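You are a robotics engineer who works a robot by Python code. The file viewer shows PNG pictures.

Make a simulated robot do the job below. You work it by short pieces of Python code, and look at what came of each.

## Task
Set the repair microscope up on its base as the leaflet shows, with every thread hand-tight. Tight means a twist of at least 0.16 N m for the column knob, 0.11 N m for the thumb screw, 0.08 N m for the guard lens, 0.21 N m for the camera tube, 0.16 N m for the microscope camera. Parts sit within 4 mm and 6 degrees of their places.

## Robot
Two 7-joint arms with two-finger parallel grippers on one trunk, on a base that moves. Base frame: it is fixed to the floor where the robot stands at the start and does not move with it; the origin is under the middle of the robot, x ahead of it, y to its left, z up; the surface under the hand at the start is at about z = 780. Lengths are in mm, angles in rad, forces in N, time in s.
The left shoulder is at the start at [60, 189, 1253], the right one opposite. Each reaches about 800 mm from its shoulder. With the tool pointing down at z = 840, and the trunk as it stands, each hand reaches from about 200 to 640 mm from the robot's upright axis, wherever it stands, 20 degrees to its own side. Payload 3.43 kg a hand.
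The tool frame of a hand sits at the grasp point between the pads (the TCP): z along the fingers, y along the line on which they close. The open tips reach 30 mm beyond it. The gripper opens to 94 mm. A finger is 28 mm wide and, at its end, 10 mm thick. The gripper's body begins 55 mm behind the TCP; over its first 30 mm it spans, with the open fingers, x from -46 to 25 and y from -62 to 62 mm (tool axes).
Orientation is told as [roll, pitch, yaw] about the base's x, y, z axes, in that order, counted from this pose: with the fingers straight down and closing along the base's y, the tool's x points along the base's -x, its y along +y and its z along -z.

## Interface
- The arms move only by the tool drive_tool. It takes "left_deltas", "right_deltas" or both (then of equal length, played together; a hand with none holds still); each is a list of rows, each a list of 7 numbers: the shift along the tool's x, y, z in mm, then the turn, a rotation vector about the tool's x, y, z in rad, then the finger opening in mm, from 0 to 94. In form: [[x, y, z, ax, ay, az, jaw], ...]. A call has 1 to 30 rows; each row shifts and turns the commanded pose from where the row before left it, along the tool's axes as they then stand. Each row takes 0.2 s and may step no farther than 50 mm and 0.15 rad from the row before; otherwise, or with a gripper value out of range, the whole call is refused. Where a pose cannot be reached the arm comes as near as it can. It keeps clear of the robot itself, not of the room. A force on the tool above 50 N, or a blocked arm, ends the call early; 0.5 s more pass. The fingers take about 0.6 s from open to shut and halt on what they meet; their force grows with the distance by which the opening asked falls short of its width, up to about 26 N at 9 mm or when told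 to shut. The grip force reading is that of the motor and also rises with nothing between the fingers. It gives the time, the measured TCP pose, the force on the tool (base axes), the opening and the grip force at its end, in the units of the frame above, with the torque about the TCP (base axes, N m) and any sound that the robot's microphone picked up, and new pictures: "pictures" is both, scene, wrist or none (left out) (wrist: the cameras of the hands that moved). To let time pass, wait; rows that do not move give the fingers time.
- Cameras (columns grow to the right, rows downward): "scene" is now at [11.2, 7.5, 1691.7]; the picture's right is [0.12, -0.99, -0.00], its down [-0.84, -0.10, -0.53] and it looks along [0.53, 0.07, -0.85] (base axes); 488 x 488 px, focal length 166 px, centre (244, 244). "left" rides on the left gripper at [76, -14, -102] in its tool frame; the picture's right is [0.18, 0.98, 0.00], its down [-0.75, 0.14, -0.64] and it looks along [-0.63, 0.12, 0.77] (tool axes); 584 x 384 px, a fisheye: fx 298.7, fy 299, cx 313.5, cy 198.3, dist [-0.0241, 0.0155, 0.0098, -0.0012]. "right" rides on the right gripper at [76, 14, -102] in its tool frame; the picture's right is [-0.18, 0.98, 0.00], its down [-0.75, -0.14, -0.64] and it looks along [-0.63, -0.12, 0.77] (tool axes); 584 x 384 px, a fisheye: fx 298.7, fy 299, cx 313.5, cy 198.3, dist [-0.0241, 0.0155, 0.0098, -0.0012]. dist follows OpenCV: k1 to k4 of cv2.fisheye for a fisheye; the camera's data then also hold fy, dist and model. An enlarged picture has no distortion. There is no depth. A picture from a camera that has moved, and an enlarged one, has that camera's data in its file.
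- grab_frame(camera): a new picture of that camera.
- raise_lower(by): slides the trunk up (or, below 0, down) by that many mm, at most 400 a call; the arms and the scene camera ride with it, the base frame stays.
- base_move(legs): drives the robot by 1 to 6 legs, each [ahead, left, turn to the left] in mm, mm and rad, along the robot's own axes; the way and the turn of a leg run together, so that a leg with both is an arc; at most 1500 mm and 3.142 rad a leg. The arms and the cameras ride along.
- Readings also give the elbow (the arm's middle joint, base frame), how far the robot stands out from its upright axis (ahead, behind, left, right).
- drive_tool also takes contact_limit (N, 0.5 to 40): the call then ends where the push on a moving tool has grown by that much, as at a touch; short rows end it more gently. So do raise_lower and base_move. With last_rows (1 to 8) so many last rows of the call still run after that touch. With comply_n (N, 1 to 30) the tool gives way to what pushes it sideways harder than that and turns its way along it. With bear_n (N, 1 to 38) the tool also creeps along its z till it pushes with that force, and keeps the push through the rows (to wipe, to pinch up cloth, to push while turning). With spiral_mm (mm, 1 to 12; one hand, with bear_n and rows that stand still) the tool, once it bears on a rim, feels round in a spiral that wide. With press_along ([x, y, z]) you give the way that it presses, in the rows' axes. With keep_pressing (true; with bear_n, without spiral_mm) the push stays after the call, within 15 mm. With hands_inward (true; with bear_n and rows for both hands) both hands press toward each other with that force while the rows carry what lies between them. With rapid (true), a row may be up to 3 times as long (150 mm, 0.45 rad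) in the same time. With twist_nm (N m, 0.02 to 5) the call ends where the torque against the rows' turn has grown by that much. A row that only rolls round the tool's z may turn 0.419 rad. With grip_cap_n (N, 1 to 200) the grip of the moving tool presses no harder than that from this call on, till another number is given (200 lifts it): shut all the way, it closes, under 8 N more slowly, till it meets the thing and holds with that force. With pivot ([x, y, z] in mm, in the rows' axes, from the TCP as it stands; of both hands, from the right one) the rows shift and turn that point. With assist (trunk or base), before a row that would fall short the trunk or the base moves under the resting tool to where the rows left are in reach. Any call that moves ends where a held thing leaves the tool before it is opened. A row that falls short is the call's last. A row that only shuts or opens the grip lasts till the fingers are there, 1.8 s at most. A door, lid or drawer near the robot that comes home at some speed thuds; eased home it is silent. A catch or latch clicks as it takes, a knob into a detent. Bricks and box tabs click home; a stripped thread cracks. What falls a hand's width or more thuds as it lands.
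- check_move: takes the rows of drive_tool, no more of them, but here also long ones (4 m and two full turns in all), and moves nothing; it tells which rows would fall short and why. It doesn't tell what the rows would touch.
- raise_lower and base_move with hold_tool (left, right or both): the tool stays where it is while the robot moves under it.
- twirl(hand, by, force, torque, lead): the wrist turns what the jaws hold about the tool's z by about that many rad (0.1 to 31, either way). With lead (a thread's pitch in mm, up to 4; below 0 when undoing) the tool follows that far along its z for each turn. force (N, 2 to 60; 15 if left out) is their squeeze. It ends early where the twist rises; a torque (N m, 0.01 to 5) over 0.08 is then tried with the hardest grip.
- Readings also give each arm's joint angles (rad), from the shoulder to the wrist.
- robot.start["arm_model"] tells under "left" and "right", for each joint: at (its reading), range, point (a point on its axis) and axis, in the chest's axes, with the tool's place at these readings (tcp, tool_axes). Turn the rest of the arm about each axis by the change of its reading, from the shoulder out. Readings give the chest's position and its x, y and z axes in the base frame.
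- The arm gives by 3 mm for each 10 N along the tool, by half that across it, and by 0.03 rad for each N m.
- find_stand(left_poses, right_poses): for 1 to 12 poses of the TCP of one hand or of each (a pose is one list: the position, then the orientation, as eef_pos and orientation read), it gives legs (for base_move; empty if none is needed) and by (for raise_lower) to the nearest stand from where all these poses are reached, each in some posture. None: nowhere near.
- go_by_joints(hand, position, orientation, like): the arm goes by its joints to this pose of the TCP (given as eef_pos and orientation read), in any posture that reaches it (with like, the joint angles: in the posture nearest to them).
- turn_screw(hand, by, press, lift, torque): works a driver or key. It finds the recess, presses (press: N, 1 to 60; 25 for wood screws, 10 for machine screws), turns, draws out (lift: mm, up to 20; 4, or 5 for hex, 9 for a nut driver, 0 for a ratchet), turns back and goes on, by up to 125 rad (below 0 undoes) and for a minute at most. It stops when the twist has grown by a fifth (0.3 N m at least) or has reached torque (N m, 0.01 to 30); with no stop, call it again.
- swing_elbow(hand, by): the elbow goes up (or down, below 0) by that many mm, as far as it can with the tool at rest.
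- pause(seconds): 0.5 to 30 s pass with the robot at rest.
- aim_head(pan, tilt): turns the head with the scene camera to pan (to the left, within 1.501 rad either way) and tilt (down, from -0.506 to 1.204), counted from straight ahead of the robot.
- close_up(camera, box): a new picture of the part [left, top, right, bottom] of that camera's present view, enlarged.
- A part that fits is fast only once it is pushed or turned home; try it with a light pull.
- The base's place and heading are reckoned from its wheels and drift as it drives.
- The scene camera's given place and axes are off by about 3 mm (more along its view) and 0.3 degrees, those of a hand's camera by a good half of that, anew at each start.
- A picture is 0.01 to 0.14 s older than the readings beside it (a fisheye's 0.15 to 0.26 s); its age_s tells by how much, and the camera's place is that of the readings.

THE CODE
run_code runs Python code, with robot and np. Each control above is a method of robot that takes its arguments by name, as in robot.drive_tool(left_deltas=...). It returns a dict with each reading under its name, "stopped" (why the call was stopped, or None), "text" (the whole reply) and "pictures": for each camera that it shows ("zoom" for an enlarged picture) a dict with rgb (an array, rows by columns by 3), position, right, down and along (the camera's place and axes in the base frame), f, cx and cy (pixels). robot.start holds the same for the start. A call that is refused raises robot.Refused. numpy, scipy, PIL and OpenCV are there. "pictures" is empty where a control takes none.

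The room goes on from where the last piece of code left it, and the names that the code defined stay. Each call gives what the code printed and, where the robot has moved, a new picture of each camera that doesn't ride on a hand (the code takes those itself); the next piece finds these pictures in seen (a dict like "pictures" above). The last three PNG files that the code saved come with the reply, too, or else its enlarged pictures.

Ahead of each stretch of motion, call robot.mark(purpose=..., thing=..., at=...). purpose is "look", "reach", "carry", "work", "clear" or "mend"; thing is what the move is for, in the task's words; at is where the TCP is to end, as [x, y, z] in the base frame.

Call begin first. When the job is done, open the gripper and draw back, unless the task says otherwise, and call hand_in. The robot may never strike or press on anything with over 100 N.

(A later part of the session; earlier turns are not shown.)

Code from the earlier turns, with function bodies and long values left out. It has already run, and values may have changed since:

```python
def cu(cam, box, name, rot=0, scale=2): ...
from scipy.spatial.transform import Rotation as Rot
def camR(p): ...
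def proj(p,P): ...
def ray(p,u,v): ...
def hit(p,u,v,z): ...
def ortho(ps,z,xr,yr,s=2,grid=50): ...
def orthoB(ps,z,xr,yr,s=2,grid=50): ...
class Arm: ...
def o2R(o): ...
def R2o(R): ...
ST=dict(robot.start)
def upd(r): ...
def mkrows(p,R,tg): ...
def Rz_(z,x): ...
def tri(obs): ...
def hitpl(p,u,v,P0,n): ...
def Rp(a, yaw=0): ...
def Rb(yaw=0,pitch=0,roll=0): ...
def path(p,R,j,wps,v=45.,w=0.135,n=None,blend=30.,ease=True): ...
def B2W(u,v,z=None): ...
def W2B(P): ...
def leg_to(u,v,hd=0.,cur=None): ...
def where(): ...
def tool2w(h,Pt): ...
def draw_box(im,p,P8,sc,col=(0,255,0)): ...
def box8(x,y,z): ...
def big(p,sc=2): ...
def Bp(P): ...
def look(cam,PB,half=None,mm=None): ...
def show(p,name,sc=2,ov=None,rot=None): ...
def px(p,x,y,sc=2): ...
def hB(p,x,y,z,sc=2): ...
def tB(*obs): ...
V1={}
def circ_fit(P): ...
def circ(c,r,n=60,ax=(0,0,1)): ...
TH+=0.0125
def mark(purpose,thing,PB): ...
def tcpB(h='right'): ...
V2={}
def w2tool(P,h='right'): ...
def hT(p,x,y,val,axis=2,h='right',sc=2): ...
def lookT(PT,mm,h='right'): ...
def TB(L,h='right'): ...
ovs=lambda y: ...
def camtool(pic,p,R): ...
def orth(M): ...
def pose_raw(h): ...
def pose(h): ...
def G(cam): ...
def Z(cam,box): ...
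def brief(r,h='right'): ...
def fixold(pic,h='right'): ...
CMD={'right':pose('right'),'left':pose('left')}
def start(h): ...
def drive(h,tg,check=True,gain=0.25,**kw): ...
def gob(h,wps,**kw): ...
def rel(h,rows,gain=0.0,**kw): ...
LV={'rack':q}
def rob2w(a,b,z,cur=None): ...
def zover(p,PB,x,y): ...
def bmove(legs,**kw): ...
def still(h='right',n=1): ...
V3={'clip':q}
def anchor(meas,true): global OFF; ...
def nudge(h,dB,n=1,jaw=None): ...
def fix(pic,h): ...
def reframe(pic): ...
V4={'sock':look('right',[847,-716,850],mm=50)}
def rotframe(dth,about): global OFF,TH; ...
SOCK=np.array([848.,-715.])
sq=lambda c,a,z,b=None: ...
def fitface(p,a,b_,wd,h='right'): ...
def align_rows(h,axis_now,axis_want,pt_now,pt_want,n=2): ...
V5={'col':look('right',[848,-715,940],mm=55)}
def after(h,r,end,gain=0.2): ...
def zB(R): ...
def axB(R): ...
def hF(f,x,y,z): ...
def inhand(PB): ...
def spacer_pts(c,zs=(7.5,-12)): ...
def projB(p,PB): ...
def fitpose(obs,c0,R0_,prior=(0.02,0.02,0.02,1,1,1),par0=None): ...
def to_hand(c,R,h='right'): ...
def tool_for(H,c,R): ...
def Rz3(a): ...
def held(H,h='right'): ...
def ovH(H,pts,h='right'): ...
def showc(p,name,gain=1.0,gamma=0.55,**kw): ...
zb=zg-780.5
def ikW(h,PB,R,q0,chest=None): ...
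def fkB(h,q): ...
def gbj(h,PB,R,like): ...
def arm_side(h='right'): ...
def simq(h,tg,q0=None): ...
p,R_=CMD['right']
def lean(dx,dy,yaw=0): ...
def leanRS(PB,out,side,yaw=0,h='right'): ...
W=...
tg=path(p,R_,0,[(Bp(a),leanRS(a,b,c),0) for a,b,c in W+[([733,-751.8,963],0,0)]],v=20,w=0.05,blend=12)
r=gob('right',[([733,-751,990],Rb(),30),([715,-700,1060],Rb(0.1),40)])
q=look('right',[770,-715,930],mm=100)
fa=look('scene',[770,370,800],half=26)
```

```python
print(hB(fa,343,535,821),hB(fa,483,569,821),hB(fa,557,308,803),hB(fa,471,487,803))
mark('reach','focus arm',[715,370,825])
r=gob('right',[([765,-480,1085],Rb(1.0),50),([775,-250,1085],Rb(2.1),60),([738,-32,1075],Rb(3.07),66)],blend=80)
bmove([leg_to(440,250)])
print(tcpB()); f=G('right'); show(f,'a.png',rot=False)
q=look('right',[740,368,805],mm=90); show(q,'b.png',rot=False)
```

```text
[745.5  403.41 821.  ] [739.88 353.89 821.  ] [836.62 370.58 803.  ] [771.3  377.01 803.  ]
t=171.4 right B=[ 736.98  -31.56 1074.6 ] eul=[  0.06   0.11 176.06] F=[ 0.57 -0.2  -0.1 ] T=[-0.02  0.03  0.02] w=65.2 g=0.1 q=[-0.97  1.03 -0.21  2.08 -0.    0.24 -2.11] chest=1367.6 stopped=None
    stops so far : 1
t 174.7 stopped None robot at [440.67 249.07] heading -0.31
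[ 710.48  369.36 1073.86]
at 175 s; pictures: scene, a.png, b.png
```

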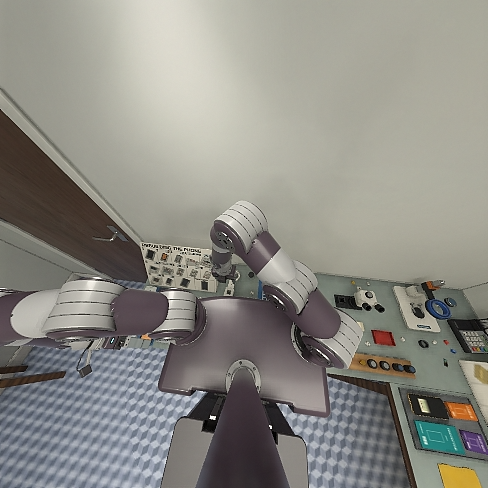

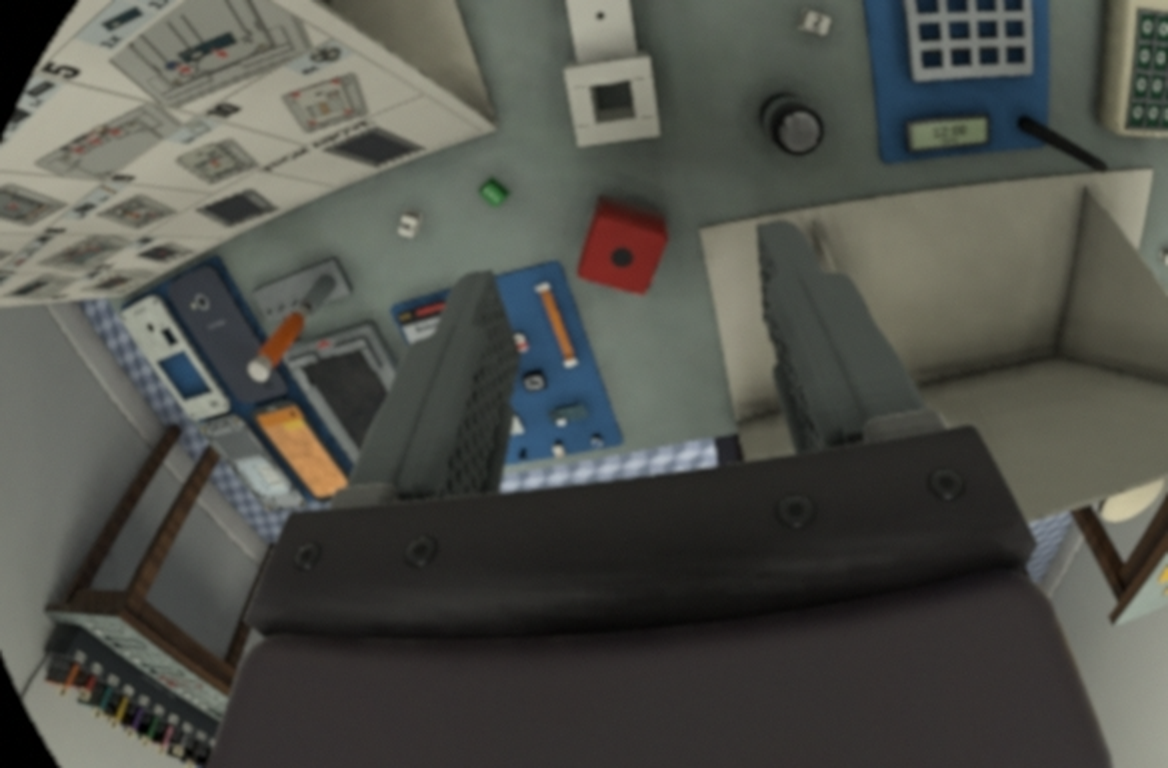

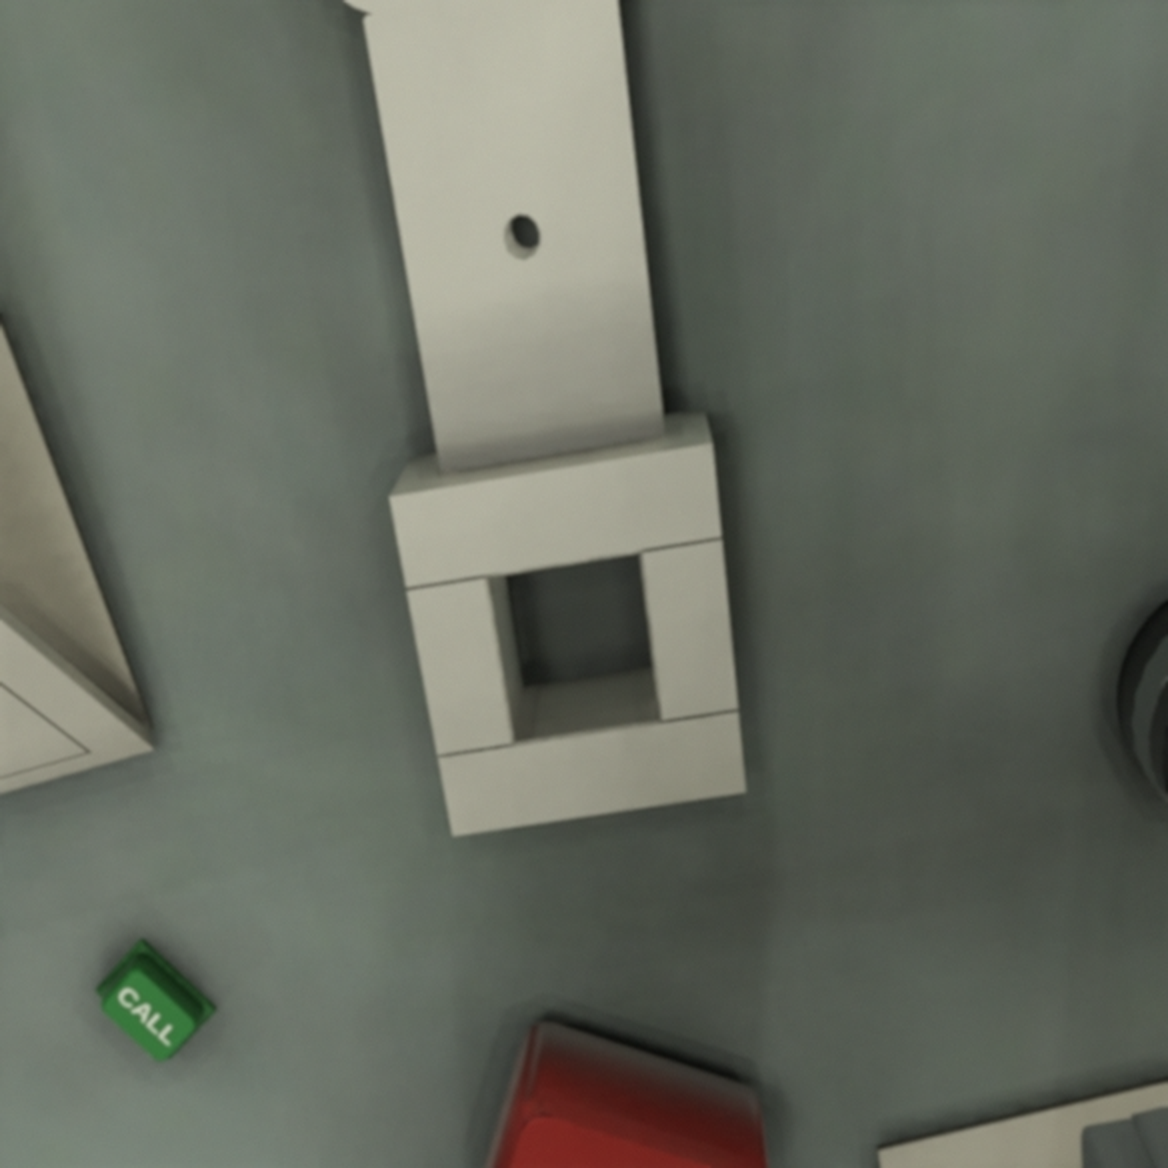

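```python
def N(x,y): return (1168-x,1168-y)
V6={'fa':q,'cam':look('right',[615,385,800],mm=60),'tube':look('right',[665,262,800],mm=50)}
for z in (818,821,824):
    P=np.array([hB(q,*N(*a),z) for a in ((389,497),(713,441),(746,792),(452,836))]); d=P[0]+P[1]-P[2]-P[3]; print(z,P.mean(0),np.linalg.norm(P-np.roll(P,1,0),axis=1),np.degrees(np.arctan2(d[1],d[0])),P[0],P[1])
print(hB(q,*N(410,461),780.5),hB(q,*N(706,413),780.5))
P=np.array([hB(q,*N(*a),821) for a in ((389,497),(713,441),(746,792),(452,836))]); d=P[0]+P[1]-P[2]-P[3]; FY=np.arctan2(d[1],d[0]); FC=P.mean(0)
r=gob('right',[([FC[0],FC[1],1000],Rb(np.pi+FY),68),([FC[0],FC[1],875],Rb(np.pi+FY),68)])
q=look('right',[FC[0]+15,FC[1],810],mm=55); show(q,'a.png'); V6['fa2']=q; print(tcpB())
V6['fa3']=look('right',[FC[0]+85,FC[1]-8,800],mm=60); show(V6['fa3'],'b.png')
V6['knob']=look('right',[845,262,795],mm=45); show(V6['knob'],'c.png')
```

```text
818 [716.31 377.1  818.  ] [50.02 50.25 50.33 50.18] -6.419710975537909 [743.86 399.28 818.  ] [738.61 349.3  818.  ]
821 [716.88 376.88 821.  ] [49.6  49.83 49.91 49.76] -6.419710975537855 [744.21 398.88 821.  ] [739.   349.32 821.  ]
824 [717.45 376.67 824.  ] [49.18 49.41 49.49 49.34] -6.419710975537832 [744.55 398.48 824.  ] [739.38 349.34 824.  ]
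[743.67 399.17 780.5 ] [737.93 349.33 780.5 ]
t=176.4 right B=[716.84 374.36 875.1 ] eul=[ -0.06  -0.11 173.54] F=[ 0.23  0.34 -0.4 ] T=[-0.01 -0.05 -0.03] w=67.2 g=0.1 q=[-0.97  1.59 -0.12  1.56  0.02  0.11 -2.08] chest=1367.2 stopped=None
    stops so far : 1
[716.69 375.91 874.9 ]
Traceback (most recent call last):
  File "code99", line 11, in <module>
    V6['knob']=look('right',[845,262,795],mm=45); show(V6['knob'],'c.png')
               ~~~~^^^^^^^^^^^^^^^^^^^^^^^^^^^^^
  File "code27", line 8, in look
    return Z(cam,np.round(b))
  File "code32", line 22, in Z
    f=robot.close_up(camera=cam,box=[int(b) for b in box])['pictures']['zoom']; return f if cam=='scene' else fix(f,cam)
      ~~~~~~~~~~~~~~^^^^^^^^^^^^^^^^^^^^^^^^^^^^^^^^^^^^^^
Refused: -57 is not a number from 0 to 384
at 176 s; pictures: scene, a.png, b.png
```

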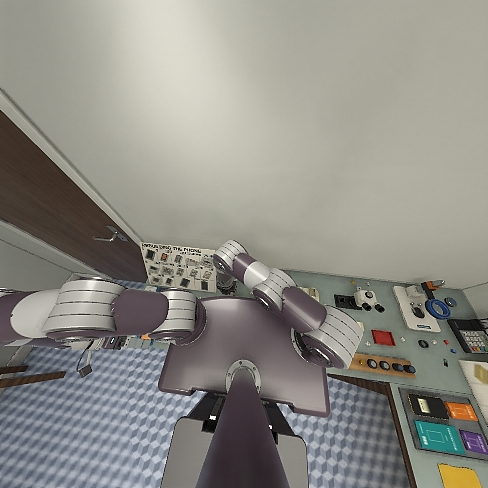

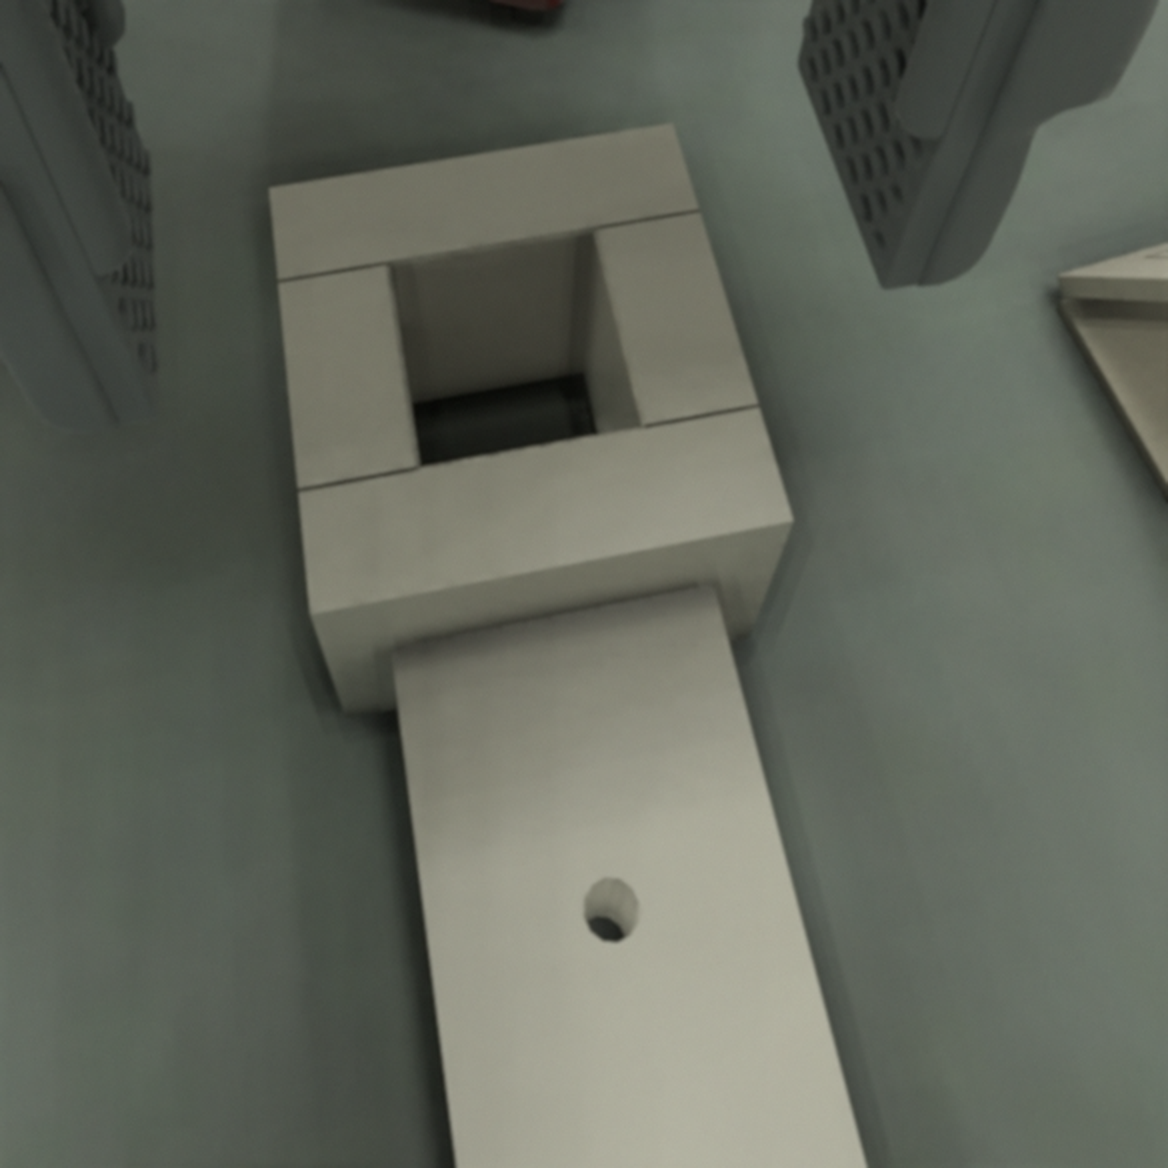

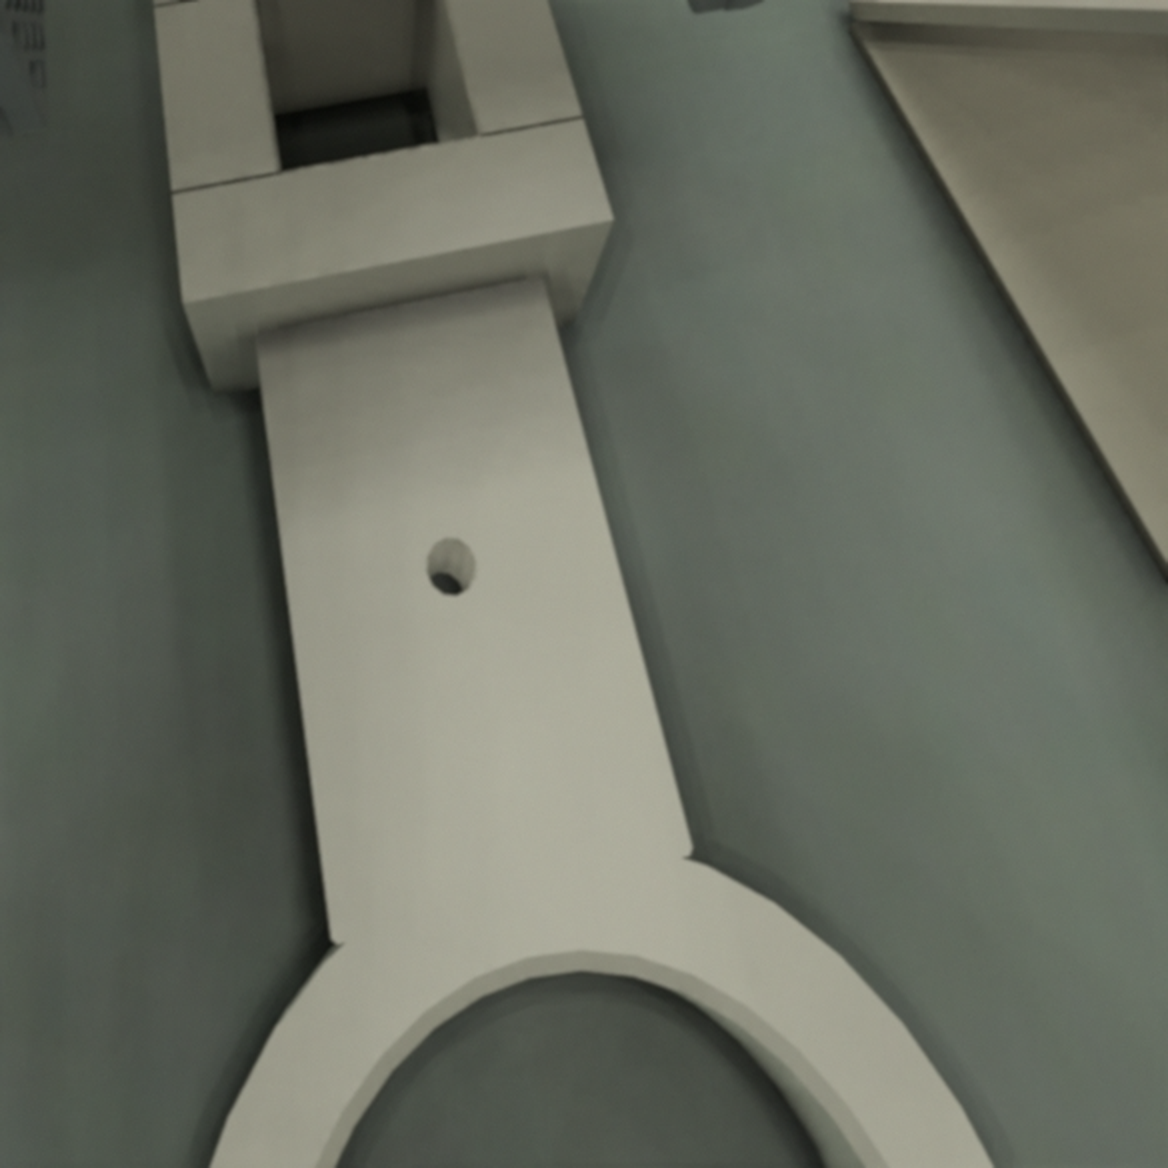

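```python
import inspect
print(tcpB())
```

```text
[716.69 375.91 874.9 ]
at 176 s; pictures: none, as the robot has not moved
```

```python
show(V6['fa2'],'a.png')
p=G('right'); V6['fa3']=p; show(p,'b.png')
s=G('scene'); show(s,'c.png')
```

```text
at 176 s; pictures: a.png, b.png, c.png
```

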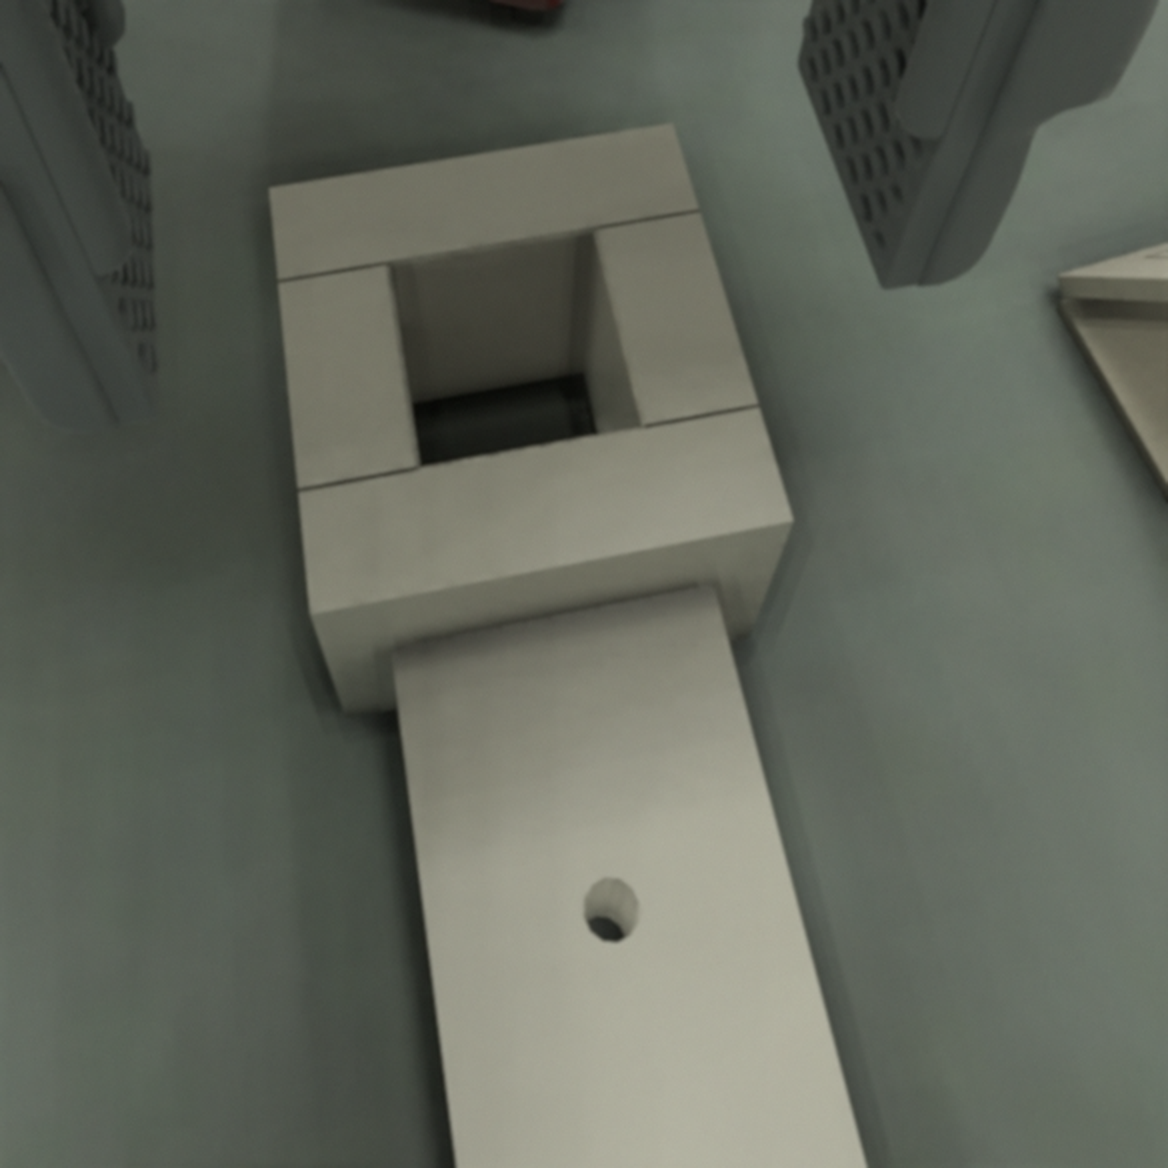

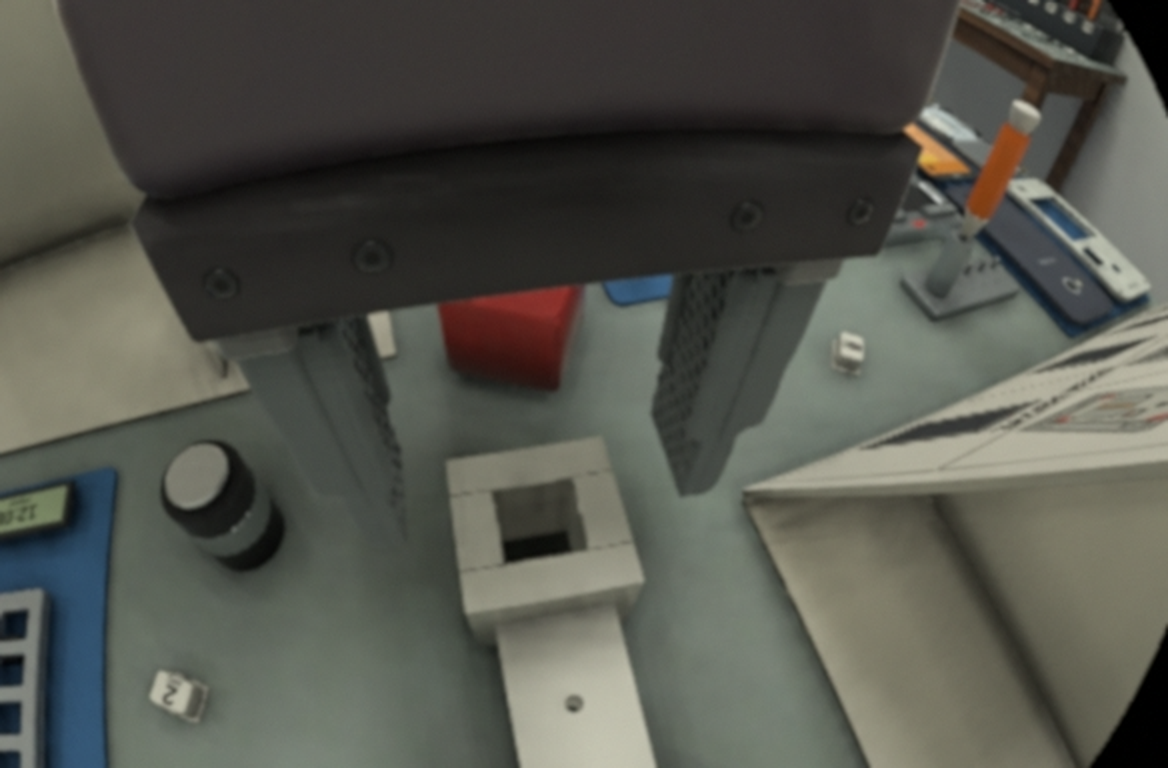

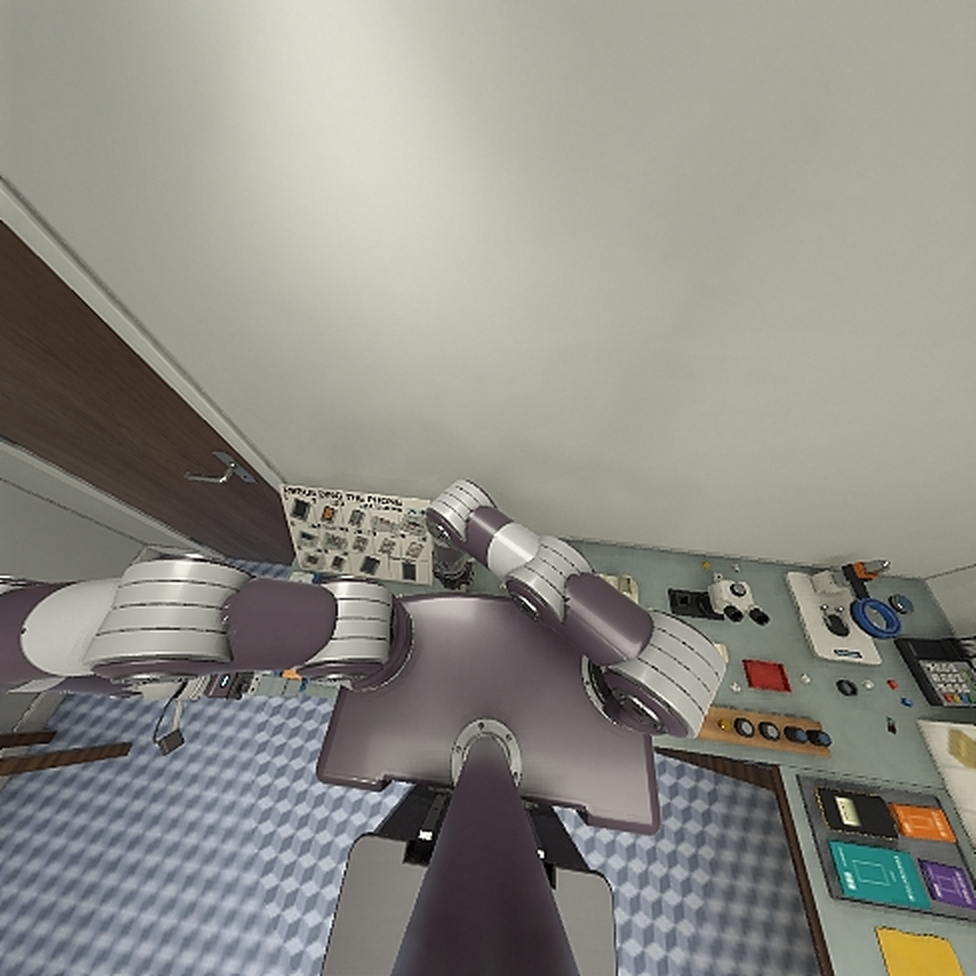

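```python
p=V6['fa2']
print(FY, np.degrees(FY))
print('bottom corner',hB(p,343,711,780.5))
for z in (816,818,820,822,824):
    P=np.array([hB(p,x,y,z) for x,y in [(269,187),(673,124),(793,520),(312,612)]])
    H=np.array([hB(p,x,y,z) for x,y in [(389,264),(594,229),(644,425),(420,466)]])
    print(z,P.mean(0),[round(np.linalg.norm(P[i]-P[(i+1)%4]),2) for i in range(4)],P[3],H.mean(0),[round(np.linalg.norm(H[i]-H[(i+1)%4]),2) for i in range(4)], np.degrees(np.arctan2(*(P[3]-P[0])[[1,0]])),np.degrees(np.arctan2(*(P[2]-P[1])[[1,0]])))
for z in (800,802,804,806):
    print(z,hB(p,393,654,z),hB(p,714,588,z),hB(p,611,909,z))
print(list(LV.keys()) if isinstance(LV,dict) else type(LV))
print({k:list(v.keys()) for k,v in dict(V1=V1,V2=V2,V3=V3,V4=V4,V5=V5,V6=V6).items()})
```

```text
-0.11204509354955272 -6.419710975537855
bottom corner [738.47 348.61 780.5 ]
816 [715.3  376.78 816.  ] [np.float64(51.19), np.float64(51.0), np.float64(50.94), np.float64(51.11)] [737.83 348.69 816.  ] [715.34 376.77 816.  ] [np.float64(24.92), np.float64(24.99), np.float64(24.93), np.float64(24.88)] -6.116251109094125 -6.396328846105651
818 [716.23 376.5  818.  ] [np.float64(50.55), np.float64(50.37), np.float64(50.31), np.float64(50.47)] [738.48 348.76 818.  ] [716.27 376.49 818.  ] [np.float64(24.61), np.float64(24.68), np.float64(24.62), np.float64(24.57)] -6.116251109094086 -6.396328846105587
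820 [717.17 376.22 820.  ] [np.float64(49.92), np.float64(49.74), np.float64(49.68), np.float64(49.84)] [739.13 348.83 820.  ] [717.2  376.21 820.  ] [np.float64(24.3), np.float64(24.37), np.float64(24.31), np.float64(24.26)] -6.116251109094047 -6.396328846105501
822 [718.1  375.95 822.  ] [np.float64(49.29), np.float64(49.11), np.float64(49.04), np.float64(49.21)] [739.79 348.9  822.  ] [718.13 375.93 822.  ] [np.float64(23.99), np.float64(24.06), np.float64(24.0), np.float64(23.95)] -6.1162511090941525 -6.396328846105677
824 [719.03 375.67 824.  ] [np.float64(48.65), np.float64(48.47), np.float64(48.41), np.float64(48.57)] [740.44 348.97 824.  ] [719.06 375.66 824.  ] [np.float64(23.68), np.float64(23.75), np.float64(23.69), np.float64(23.64)] -6.116251109094232 -6.396328846105709
800 [739.57 355.72 800.  ] [743.33 392.13 800.  ] [769.28 370.73 800.  ]
802 [740.14 355.71 802.  ] [743.86 391.7  802.  ] [769.52 370.55 802.  ]
804 [740.72 355.69 804.  ] [744.39 391.28 804.  ] [769.76 370.36 804.  ]
806 [741.29 355.68 806.  ] [744.92 390.85 806.  ] [769.99 370.18 806.  ]
['rack']
{'V1': ['base', 'head', 'sock', 'brk', 'plate', 'lens', 'full', 'wall'], 'V2': ['plate', 'full', 'ring', 'ring2', 'ring3', 'ring4'], 'V3': ['clip', 'knobs', 'eyep', 'cup', 'cliph'], 'V4': ['sock', 'clips', 'brk', 'head', 'lens', 'col', 'head2'], 'V5': ['col', 'ring', 'brk', 'brk2', 'brkh', 'brkh2', 'col2', 'sp', 'headside', 'sph', 'rl', 'eyep', 'cup2', 'asm'], 'V6': ['fa', 'cam', 'tube', 'fa2', 'fa3']}
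at 176 s; pictures: none, as the robot has not moved
```

```python
FY=np.radians(-6.27)
FA0=np.array([717.2,376.2,820.3]); FAR=Rot.from_euler('z',FY).as_matrix()
g=FA0+FAR@[6,0,0]
mark('reach','focus arm',g)
r=gob('right',[(g,Rb(np.pi+FY),66)],n=5)
r=rel('right',[[0,0,0,0,0,0,0]],grip_cap_n=200)
p=look('right',[735,375,815],mm=60); V6['fa4']=p; show(p,'a.png')
```

```text
t=177.9 right B=[722.37 374.09 821.8 ] eul=[ -0.17  -0.34 173.65] F=[-0.01 -0.32 -0.2 ] T=[-0.02  0.04  0.  ] w=66.2 g=0.0 q=[-0.95  1.78 -0.13  1.33  0.05  0.15 -2.13] chest=1367.2 stopped=None
    stops so far : 1
t=179.0 right B=[722.56 374.03 822.1 ] eul=[  0.11  -0.29 173.71] F=[-1.14  1.89  1.5 ] T=[-0.07  0.16 -0.05] w=54.4 g=26.5 q=[-0.95  1.78 -0.13  1.33  0.03  0.16 -2.12] chest=1367.2 stopped=None
    left_mean force : [-0.2, -0.04, -0.2]
    right_mean force : [-0.58, -0.23, 1.2]
    stops so far : 1
at 179 s; pictures: scene, a.png
```

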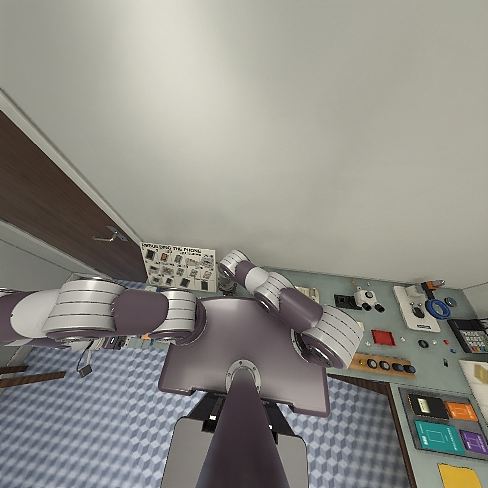

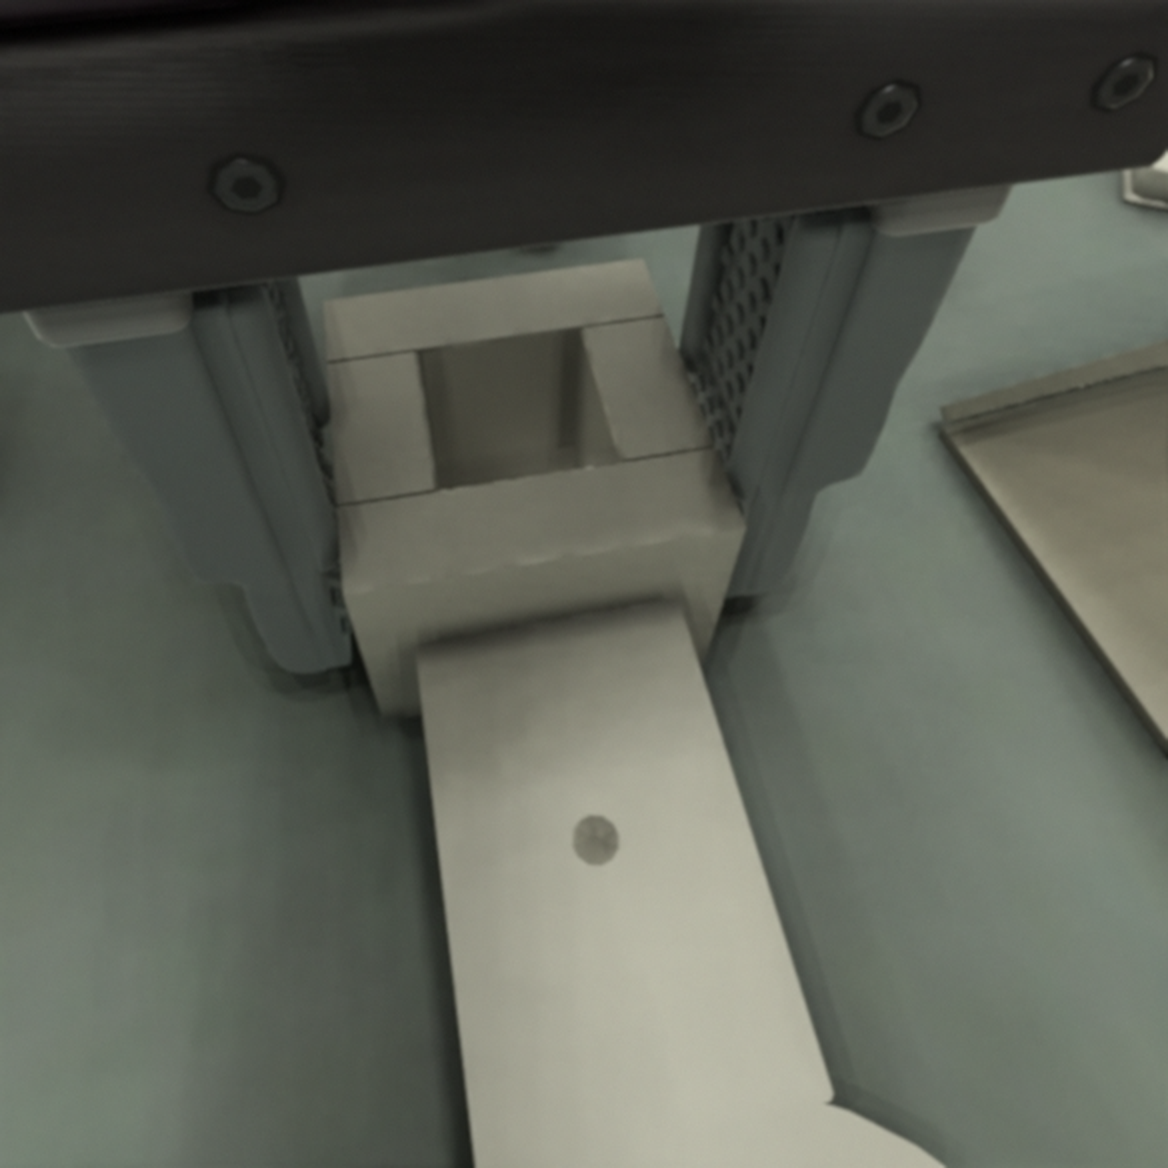

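```python
x,y,h=ST['robot x, y, heading']; rb=W2B(np.array([x,y,0])); print(rb,h-TH)
t0=tcpB()
# final robot-relative pose: bench (842,-640,1115) at the work stand
fin=np.array([rb[0]+(835-456),rb[1]+(-640+156),1118.])
print(fin)
wps=[(t0+[0,0,130],Rb(np.pi+FY),0),([715,330,1075],Rb(2.3),0),([730,200,1122],Rb(1.3),0),([760,0,1122],Rb(0.45),0),(fin,Rb(0),0)]
p_,R_=CMD['right']; tg=path(p_,R_,0,[(Bp(a[0]),a[1],a[2]) for a in wps],v=42,w=0.13,blend=50)
print(len(tg)); rows=mkrows(p_,R_,tg)
print(robot.check_move(right_deltas=rows[:30])['text'])
for t in tg:
    c=W2B(t[0]); xx=axB(t[1])[:,0]; print(np.round(c), np.round(c+xx*112+[0,0,-42]))
```

```text
[440.76 249.04   0.  ] -0.005395253114962306
[ 819.76 -234.96 1118.  ]
31
every row is in reach
[723. 375. 841.] [834. 363. 799.]
[723. 375. 882.] [834. 363. 840.]
[723. 374. 922.] [834. 362. 879.]
[722. 371. 954.] [833. 355. 912.]
[721. 365. 979.] [829. 334. 937.]
[ 720.  357. 1000.] [823. 313. 958.]
[ 718.  349. 1022.] [815. 293. 980.]
[ 717.  342. 1043.] [ 806.  274. 1001.]
[ 716.  333. 1063.] [ 796.  254. 1021.]
[ 716.  321. 1076.] [ 786.  233. 1034.]
[ 718.  305. 1084.] [ 775.  209. 1042.]
[ 720.  289. 1090.] [ 765.  186. 1048.]
[ 722.  273. 1096.] [ 753.  165. 1054.]
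[ 724.  256. 1102.] [ 741.  146. 1060.]
[ 725.  240. 1108.] [ 729.  128. 1066.]
[ 727.  223. 1114.] [ 717.  112. 1072.]
[ 730.  205. 1119.] [ 705.   96. 1077.]
[ 733.  182. 1121.] [ 695.   76. 1079.]
[ 737.  153. 1122.] [ 686.   53. 1080.]
[ 741.  123. 1122.] [ 679.   31. 1080.]
[ 746.   94. 1122.] [ 672.   10. 1080.]
[ 750.   64. 1122.] [ 666.  -10. 1080.]
[ 755.   34. 1122.] [ 662.  -29. 1080.]
[ 761.    2. 1122.] [ 661.  -48. 1080.]
[ 769.  -34. 1121.] [ 665.  -76. 1079.]
[ 779.  -73. 1121.] [ 672. -107. 1079.]
[ 789. -112. 1120.] [ 680. -138. 1078.]
[ 799. -152. 1119.] [ 688. -170. 1077.]
[ 809. -191. 1119.] [ 697. -201. 1077.]
[ 816. -221. 1118.] [ 704. -224. 1076.]
[ 820. -235. 1118.] [ 708. -235. 1076.]
at 179 s; pictures: scene
```

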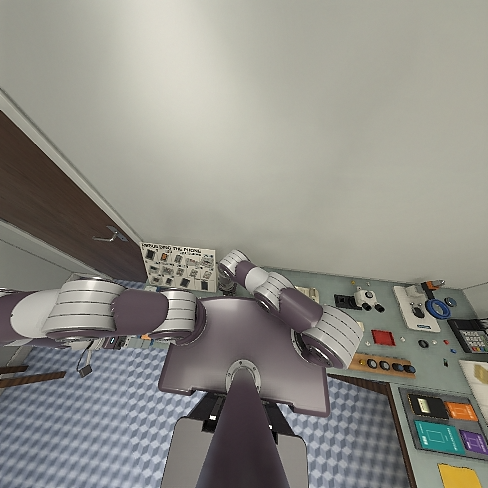

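```python
mark('carry','focus arm',fin)
r=gob('right',wps,n=30,blend=50,v=42,w=0.13)
p=G('right'); show(p,'a.png')
p=lookT([20,0,5],60); V6['fah']=p; show(p,'b.png')
```

```text
t=186.2 right B=[ 820.68 -234.34 1116.  ] eul=[ 0.   -0.17 -0.14] F=[-0.16  0.16 -4.1 ] T=[ 0.   -0.15 -0.03] w=54.4 g=26.2 q=[ 0.73  0.92 -0.08  1.77  0.    0.53 -0.74] chest=1362.4 stopped=None
    stops so far : 1
at 186 s; pictures: scene, a.png, b.png
```

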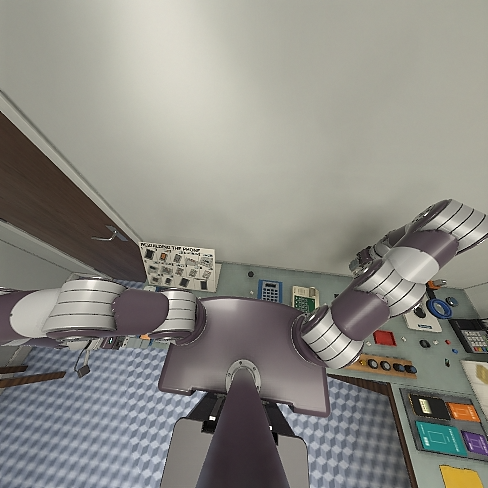

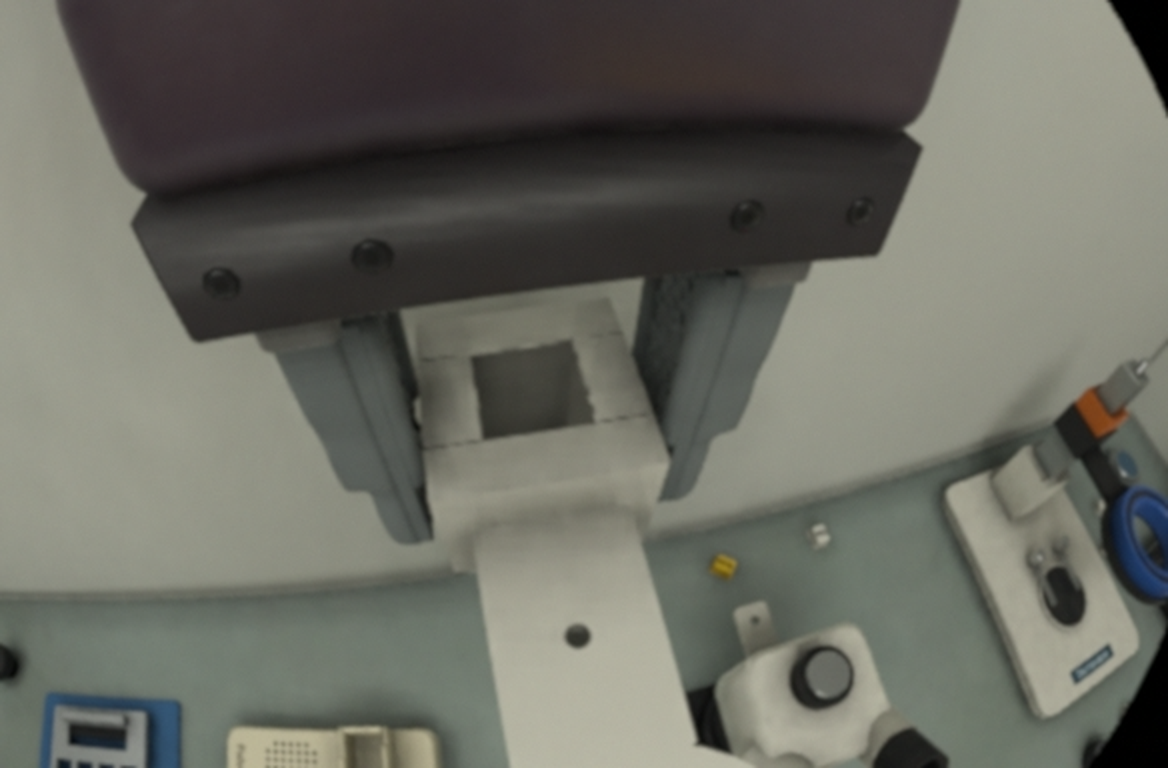

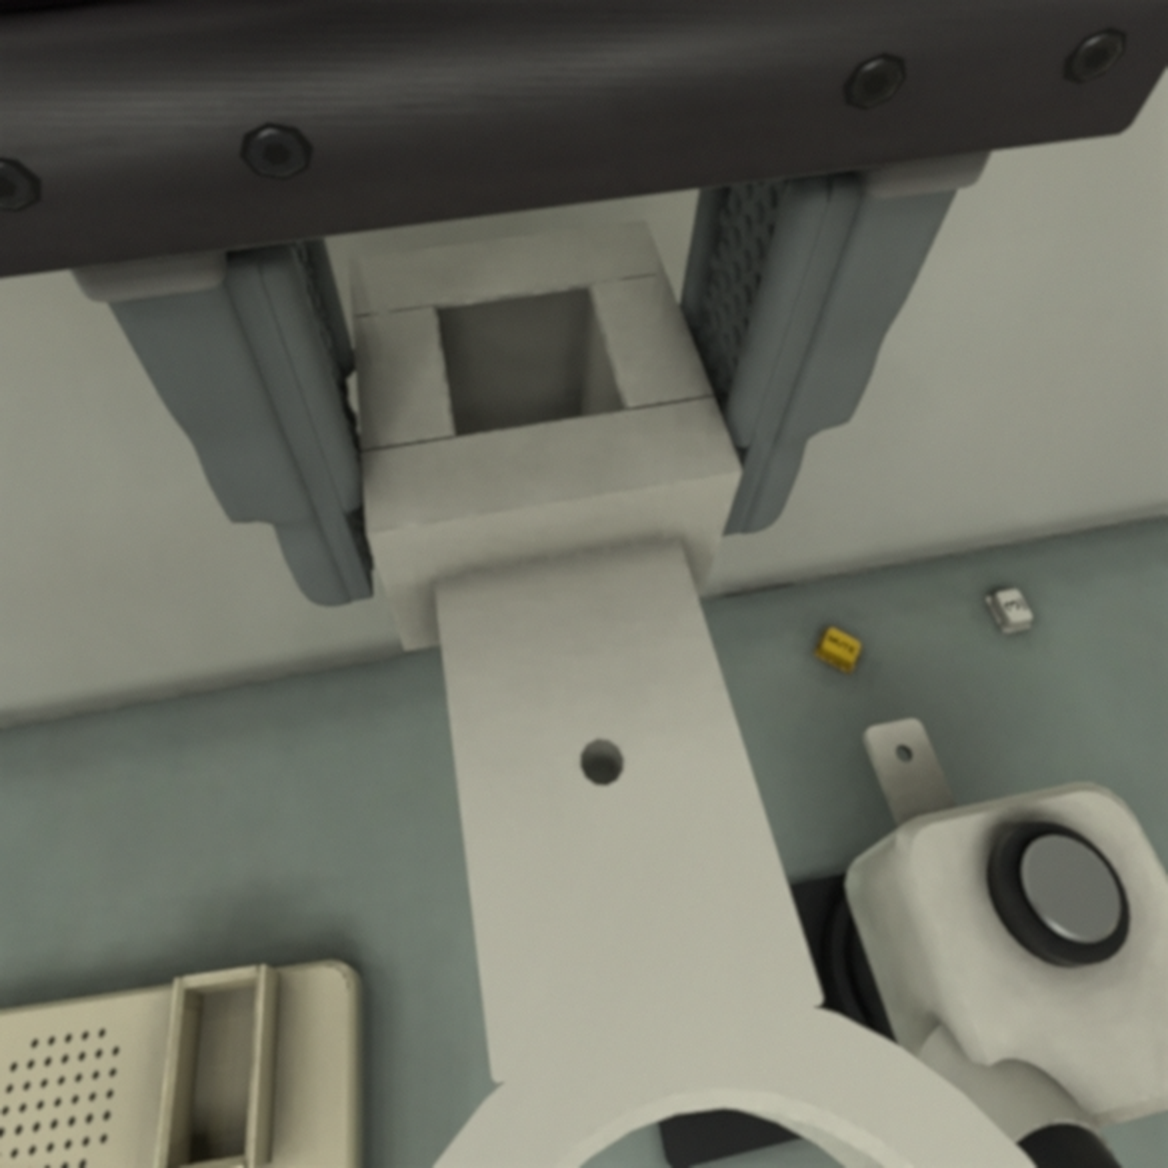

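```python
p=V6['fa4']; q=V6['fah']
A=[(418,350),(582,327),(624,459),(438,489)]; Bq=[(437,307),(589,287),(624,408),(455,435)]
Rt=axB(Rb(np.radians(173.68),np.radians(-0.0),0)); t=np.array([722.5,374.05,822.0])
f=lambda P:Rt.T@(P-t)
print([np.round(f(hB(p,*a,820.3)),1) for a in A], f(hB(p,596,840,802.5)), f(hB(p,830,1102,802.5)))
print([np.round(hT(q,*a,1.7),1) for a in Bq], hT(q,602,762,19.5), hT(q,818,1007,19.5))
r=bmove([leg_to(456,-156)])
print(tcpB())
```

```text
[array([-17.8,  11.6,   1.7]), array([-17.9, -12.5,   1.7]), array([  6.3, -12.7,   1.7]), array([ 6.5, 11.7,  1.7])] [46.5 -0.6 19.5] [ 74.74 -18.14  19.5 ]
[array([-18.5,  12.2,   1.7]), array([-18.3, -11.8,   1.7]), array([  5.3, -11.6,   1.7]), array([ 5.5, 12.4,  1.7])] [45.89 -0.02 19.5 ] [ 74.4  -17.49  19.5 ]
t 189.2 stopped None robot at [ 454.52 -154.51] heading 1.18
[ 845.59 -627.58 1116.37]
at 189 s; pictures: scene
```

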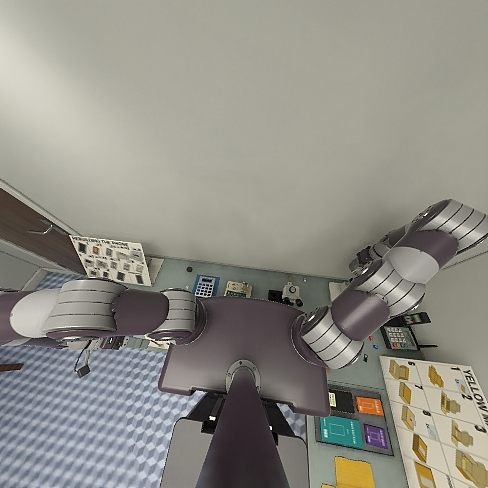

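```python
def ray(p,x,y):
    a=hit(*px(p,x,y),0)-p['position']; a/=np.linalg.norm(a); return a if a@p['along']>0 else -a
def ang(p,a,b): return np.degrees(np.arccos(ray(p,*a)@ray(p,*b)))
p=V6['fa4']; q=V6['fah']
for P,pts in ((p,A+[(596,840),(830,1102),(245,186),(889,110)]),(q,Bq+[(602,762),(818,1007),(277,153),(877,82)])):
    print([round(ang(P,pts[i],pts[j]),2) for i,j in ((0,1),(2,3),(0,2),(0,4),(0,5),(6,7),(6,0),(7,1),(6,4),(7,4),(6,5),(7,5))])
p=G('right'); show(p,'a.png')
p=look('right',[848,-715,930],mm=90); V6['colA']=p
show(p,'b.png',ov=[sq((848,-715),12,988.2),sq((848,-715),17.8,951),sq((848,-715),23,860),circ([848,-715,1003],4)])
```

```text
Traceback (most recent call last):
  File "code107", line 2, in ray
    a=hit(*px(p,x,y),0)-p['position']; a/=np.linalg.norm(a); return a if a@p['along']>0 else -a
      ~~~^^^^^^^^^^^^^^
  File "code10", line 22, in hit
    d=ray(p,u,v); o=np.array(p['position'],float); return o+d*(z-o[2])/d[2]
  File "code107", line 2, in ray
    a=hit(*px(p,x,y),0)-p['position']; a/=np.linalg.norm(a); return a if a@p['along']>0 else -a
      ~~~^^^^^^^^^^^^^^
  File "code10", line 22, in hit
    d=ray(p,u,v); o=np.array(p['position'],float); return o+d*(z-o[2])/d[2]
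RecursionError: maximum recursion depth exceeded
at 189 s; pictures: none, as the robot has not moved
```

```python
import linecache
src=''.join(linecache.getlines('code10'))
exec(src[src.index('def ray'):src.index('def hit')])
def pang(p,a,b): return np.degrees(np.arccos(ray(*px(p,*a))@ray(*px(p,*b))))
p=V6['fa4']; q=V6['fah']
for P_,pts in ((p,A+[(596,840),(830,1102),(245,186),(889,110)]),(q,Bq+[(602,762),(818,1007),(277,153),(877,82)])):
    print([round(float(pang(P_,pts[i],pts[j])),2) for i,j in ((0,1),(2,3),(0,2),(0,4),(0,5),(6,7),(6,0),(7,1),(6,4),(7,4),(6,5),(7,5))])
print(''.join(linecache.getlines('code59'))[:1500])
p=G('right'); show(p,'a.png')
p=look('right',[848,-715,930],mm=90); V6['colA']=p
show(p,'b.png',ov=[sq((848,-715),12,988.2),sq((848,-715),17.8,951),sq((848,-715),23,860),circ([848,-715,1003],4)])
```

```text
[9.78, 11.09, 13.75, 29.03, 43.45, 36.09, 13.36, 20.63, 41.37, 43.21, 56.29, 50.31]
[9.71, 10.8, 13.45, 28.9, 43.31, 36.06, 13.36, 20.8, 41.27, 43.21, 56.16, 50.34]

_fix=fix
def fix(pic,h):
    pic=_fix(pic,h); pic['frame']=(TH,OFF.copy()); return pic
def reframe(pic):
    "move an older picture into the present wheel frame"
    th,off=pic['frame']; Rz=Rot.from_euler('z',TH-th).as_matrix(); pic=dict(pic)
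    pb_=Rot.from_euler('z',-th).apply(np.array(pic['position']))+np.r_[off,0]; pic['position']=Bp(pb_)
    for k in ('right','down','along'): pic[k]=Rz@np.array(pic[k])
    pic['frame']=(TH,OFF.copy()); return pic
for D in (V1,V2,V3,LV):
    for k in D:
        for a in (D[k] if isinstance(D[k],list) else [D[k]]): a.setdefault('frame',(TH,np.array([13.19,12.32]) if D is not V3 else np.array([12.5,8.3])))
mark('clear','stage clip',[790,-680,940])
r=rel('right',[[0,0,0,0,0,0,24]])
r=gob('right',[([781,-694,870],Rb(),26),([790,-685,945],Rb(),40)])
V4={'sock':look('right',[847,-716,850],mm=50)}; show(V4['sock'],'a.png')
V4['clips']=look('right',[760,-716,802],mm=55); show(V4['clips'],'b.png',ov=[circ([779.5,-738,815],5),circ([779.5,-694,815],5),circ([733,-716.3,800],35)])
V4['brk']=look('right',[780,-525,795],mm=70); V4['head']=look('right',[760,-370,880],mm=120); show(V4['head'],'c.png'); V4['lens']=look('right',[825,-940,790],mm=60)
at 189 s; pictures: a.png, b.png
```

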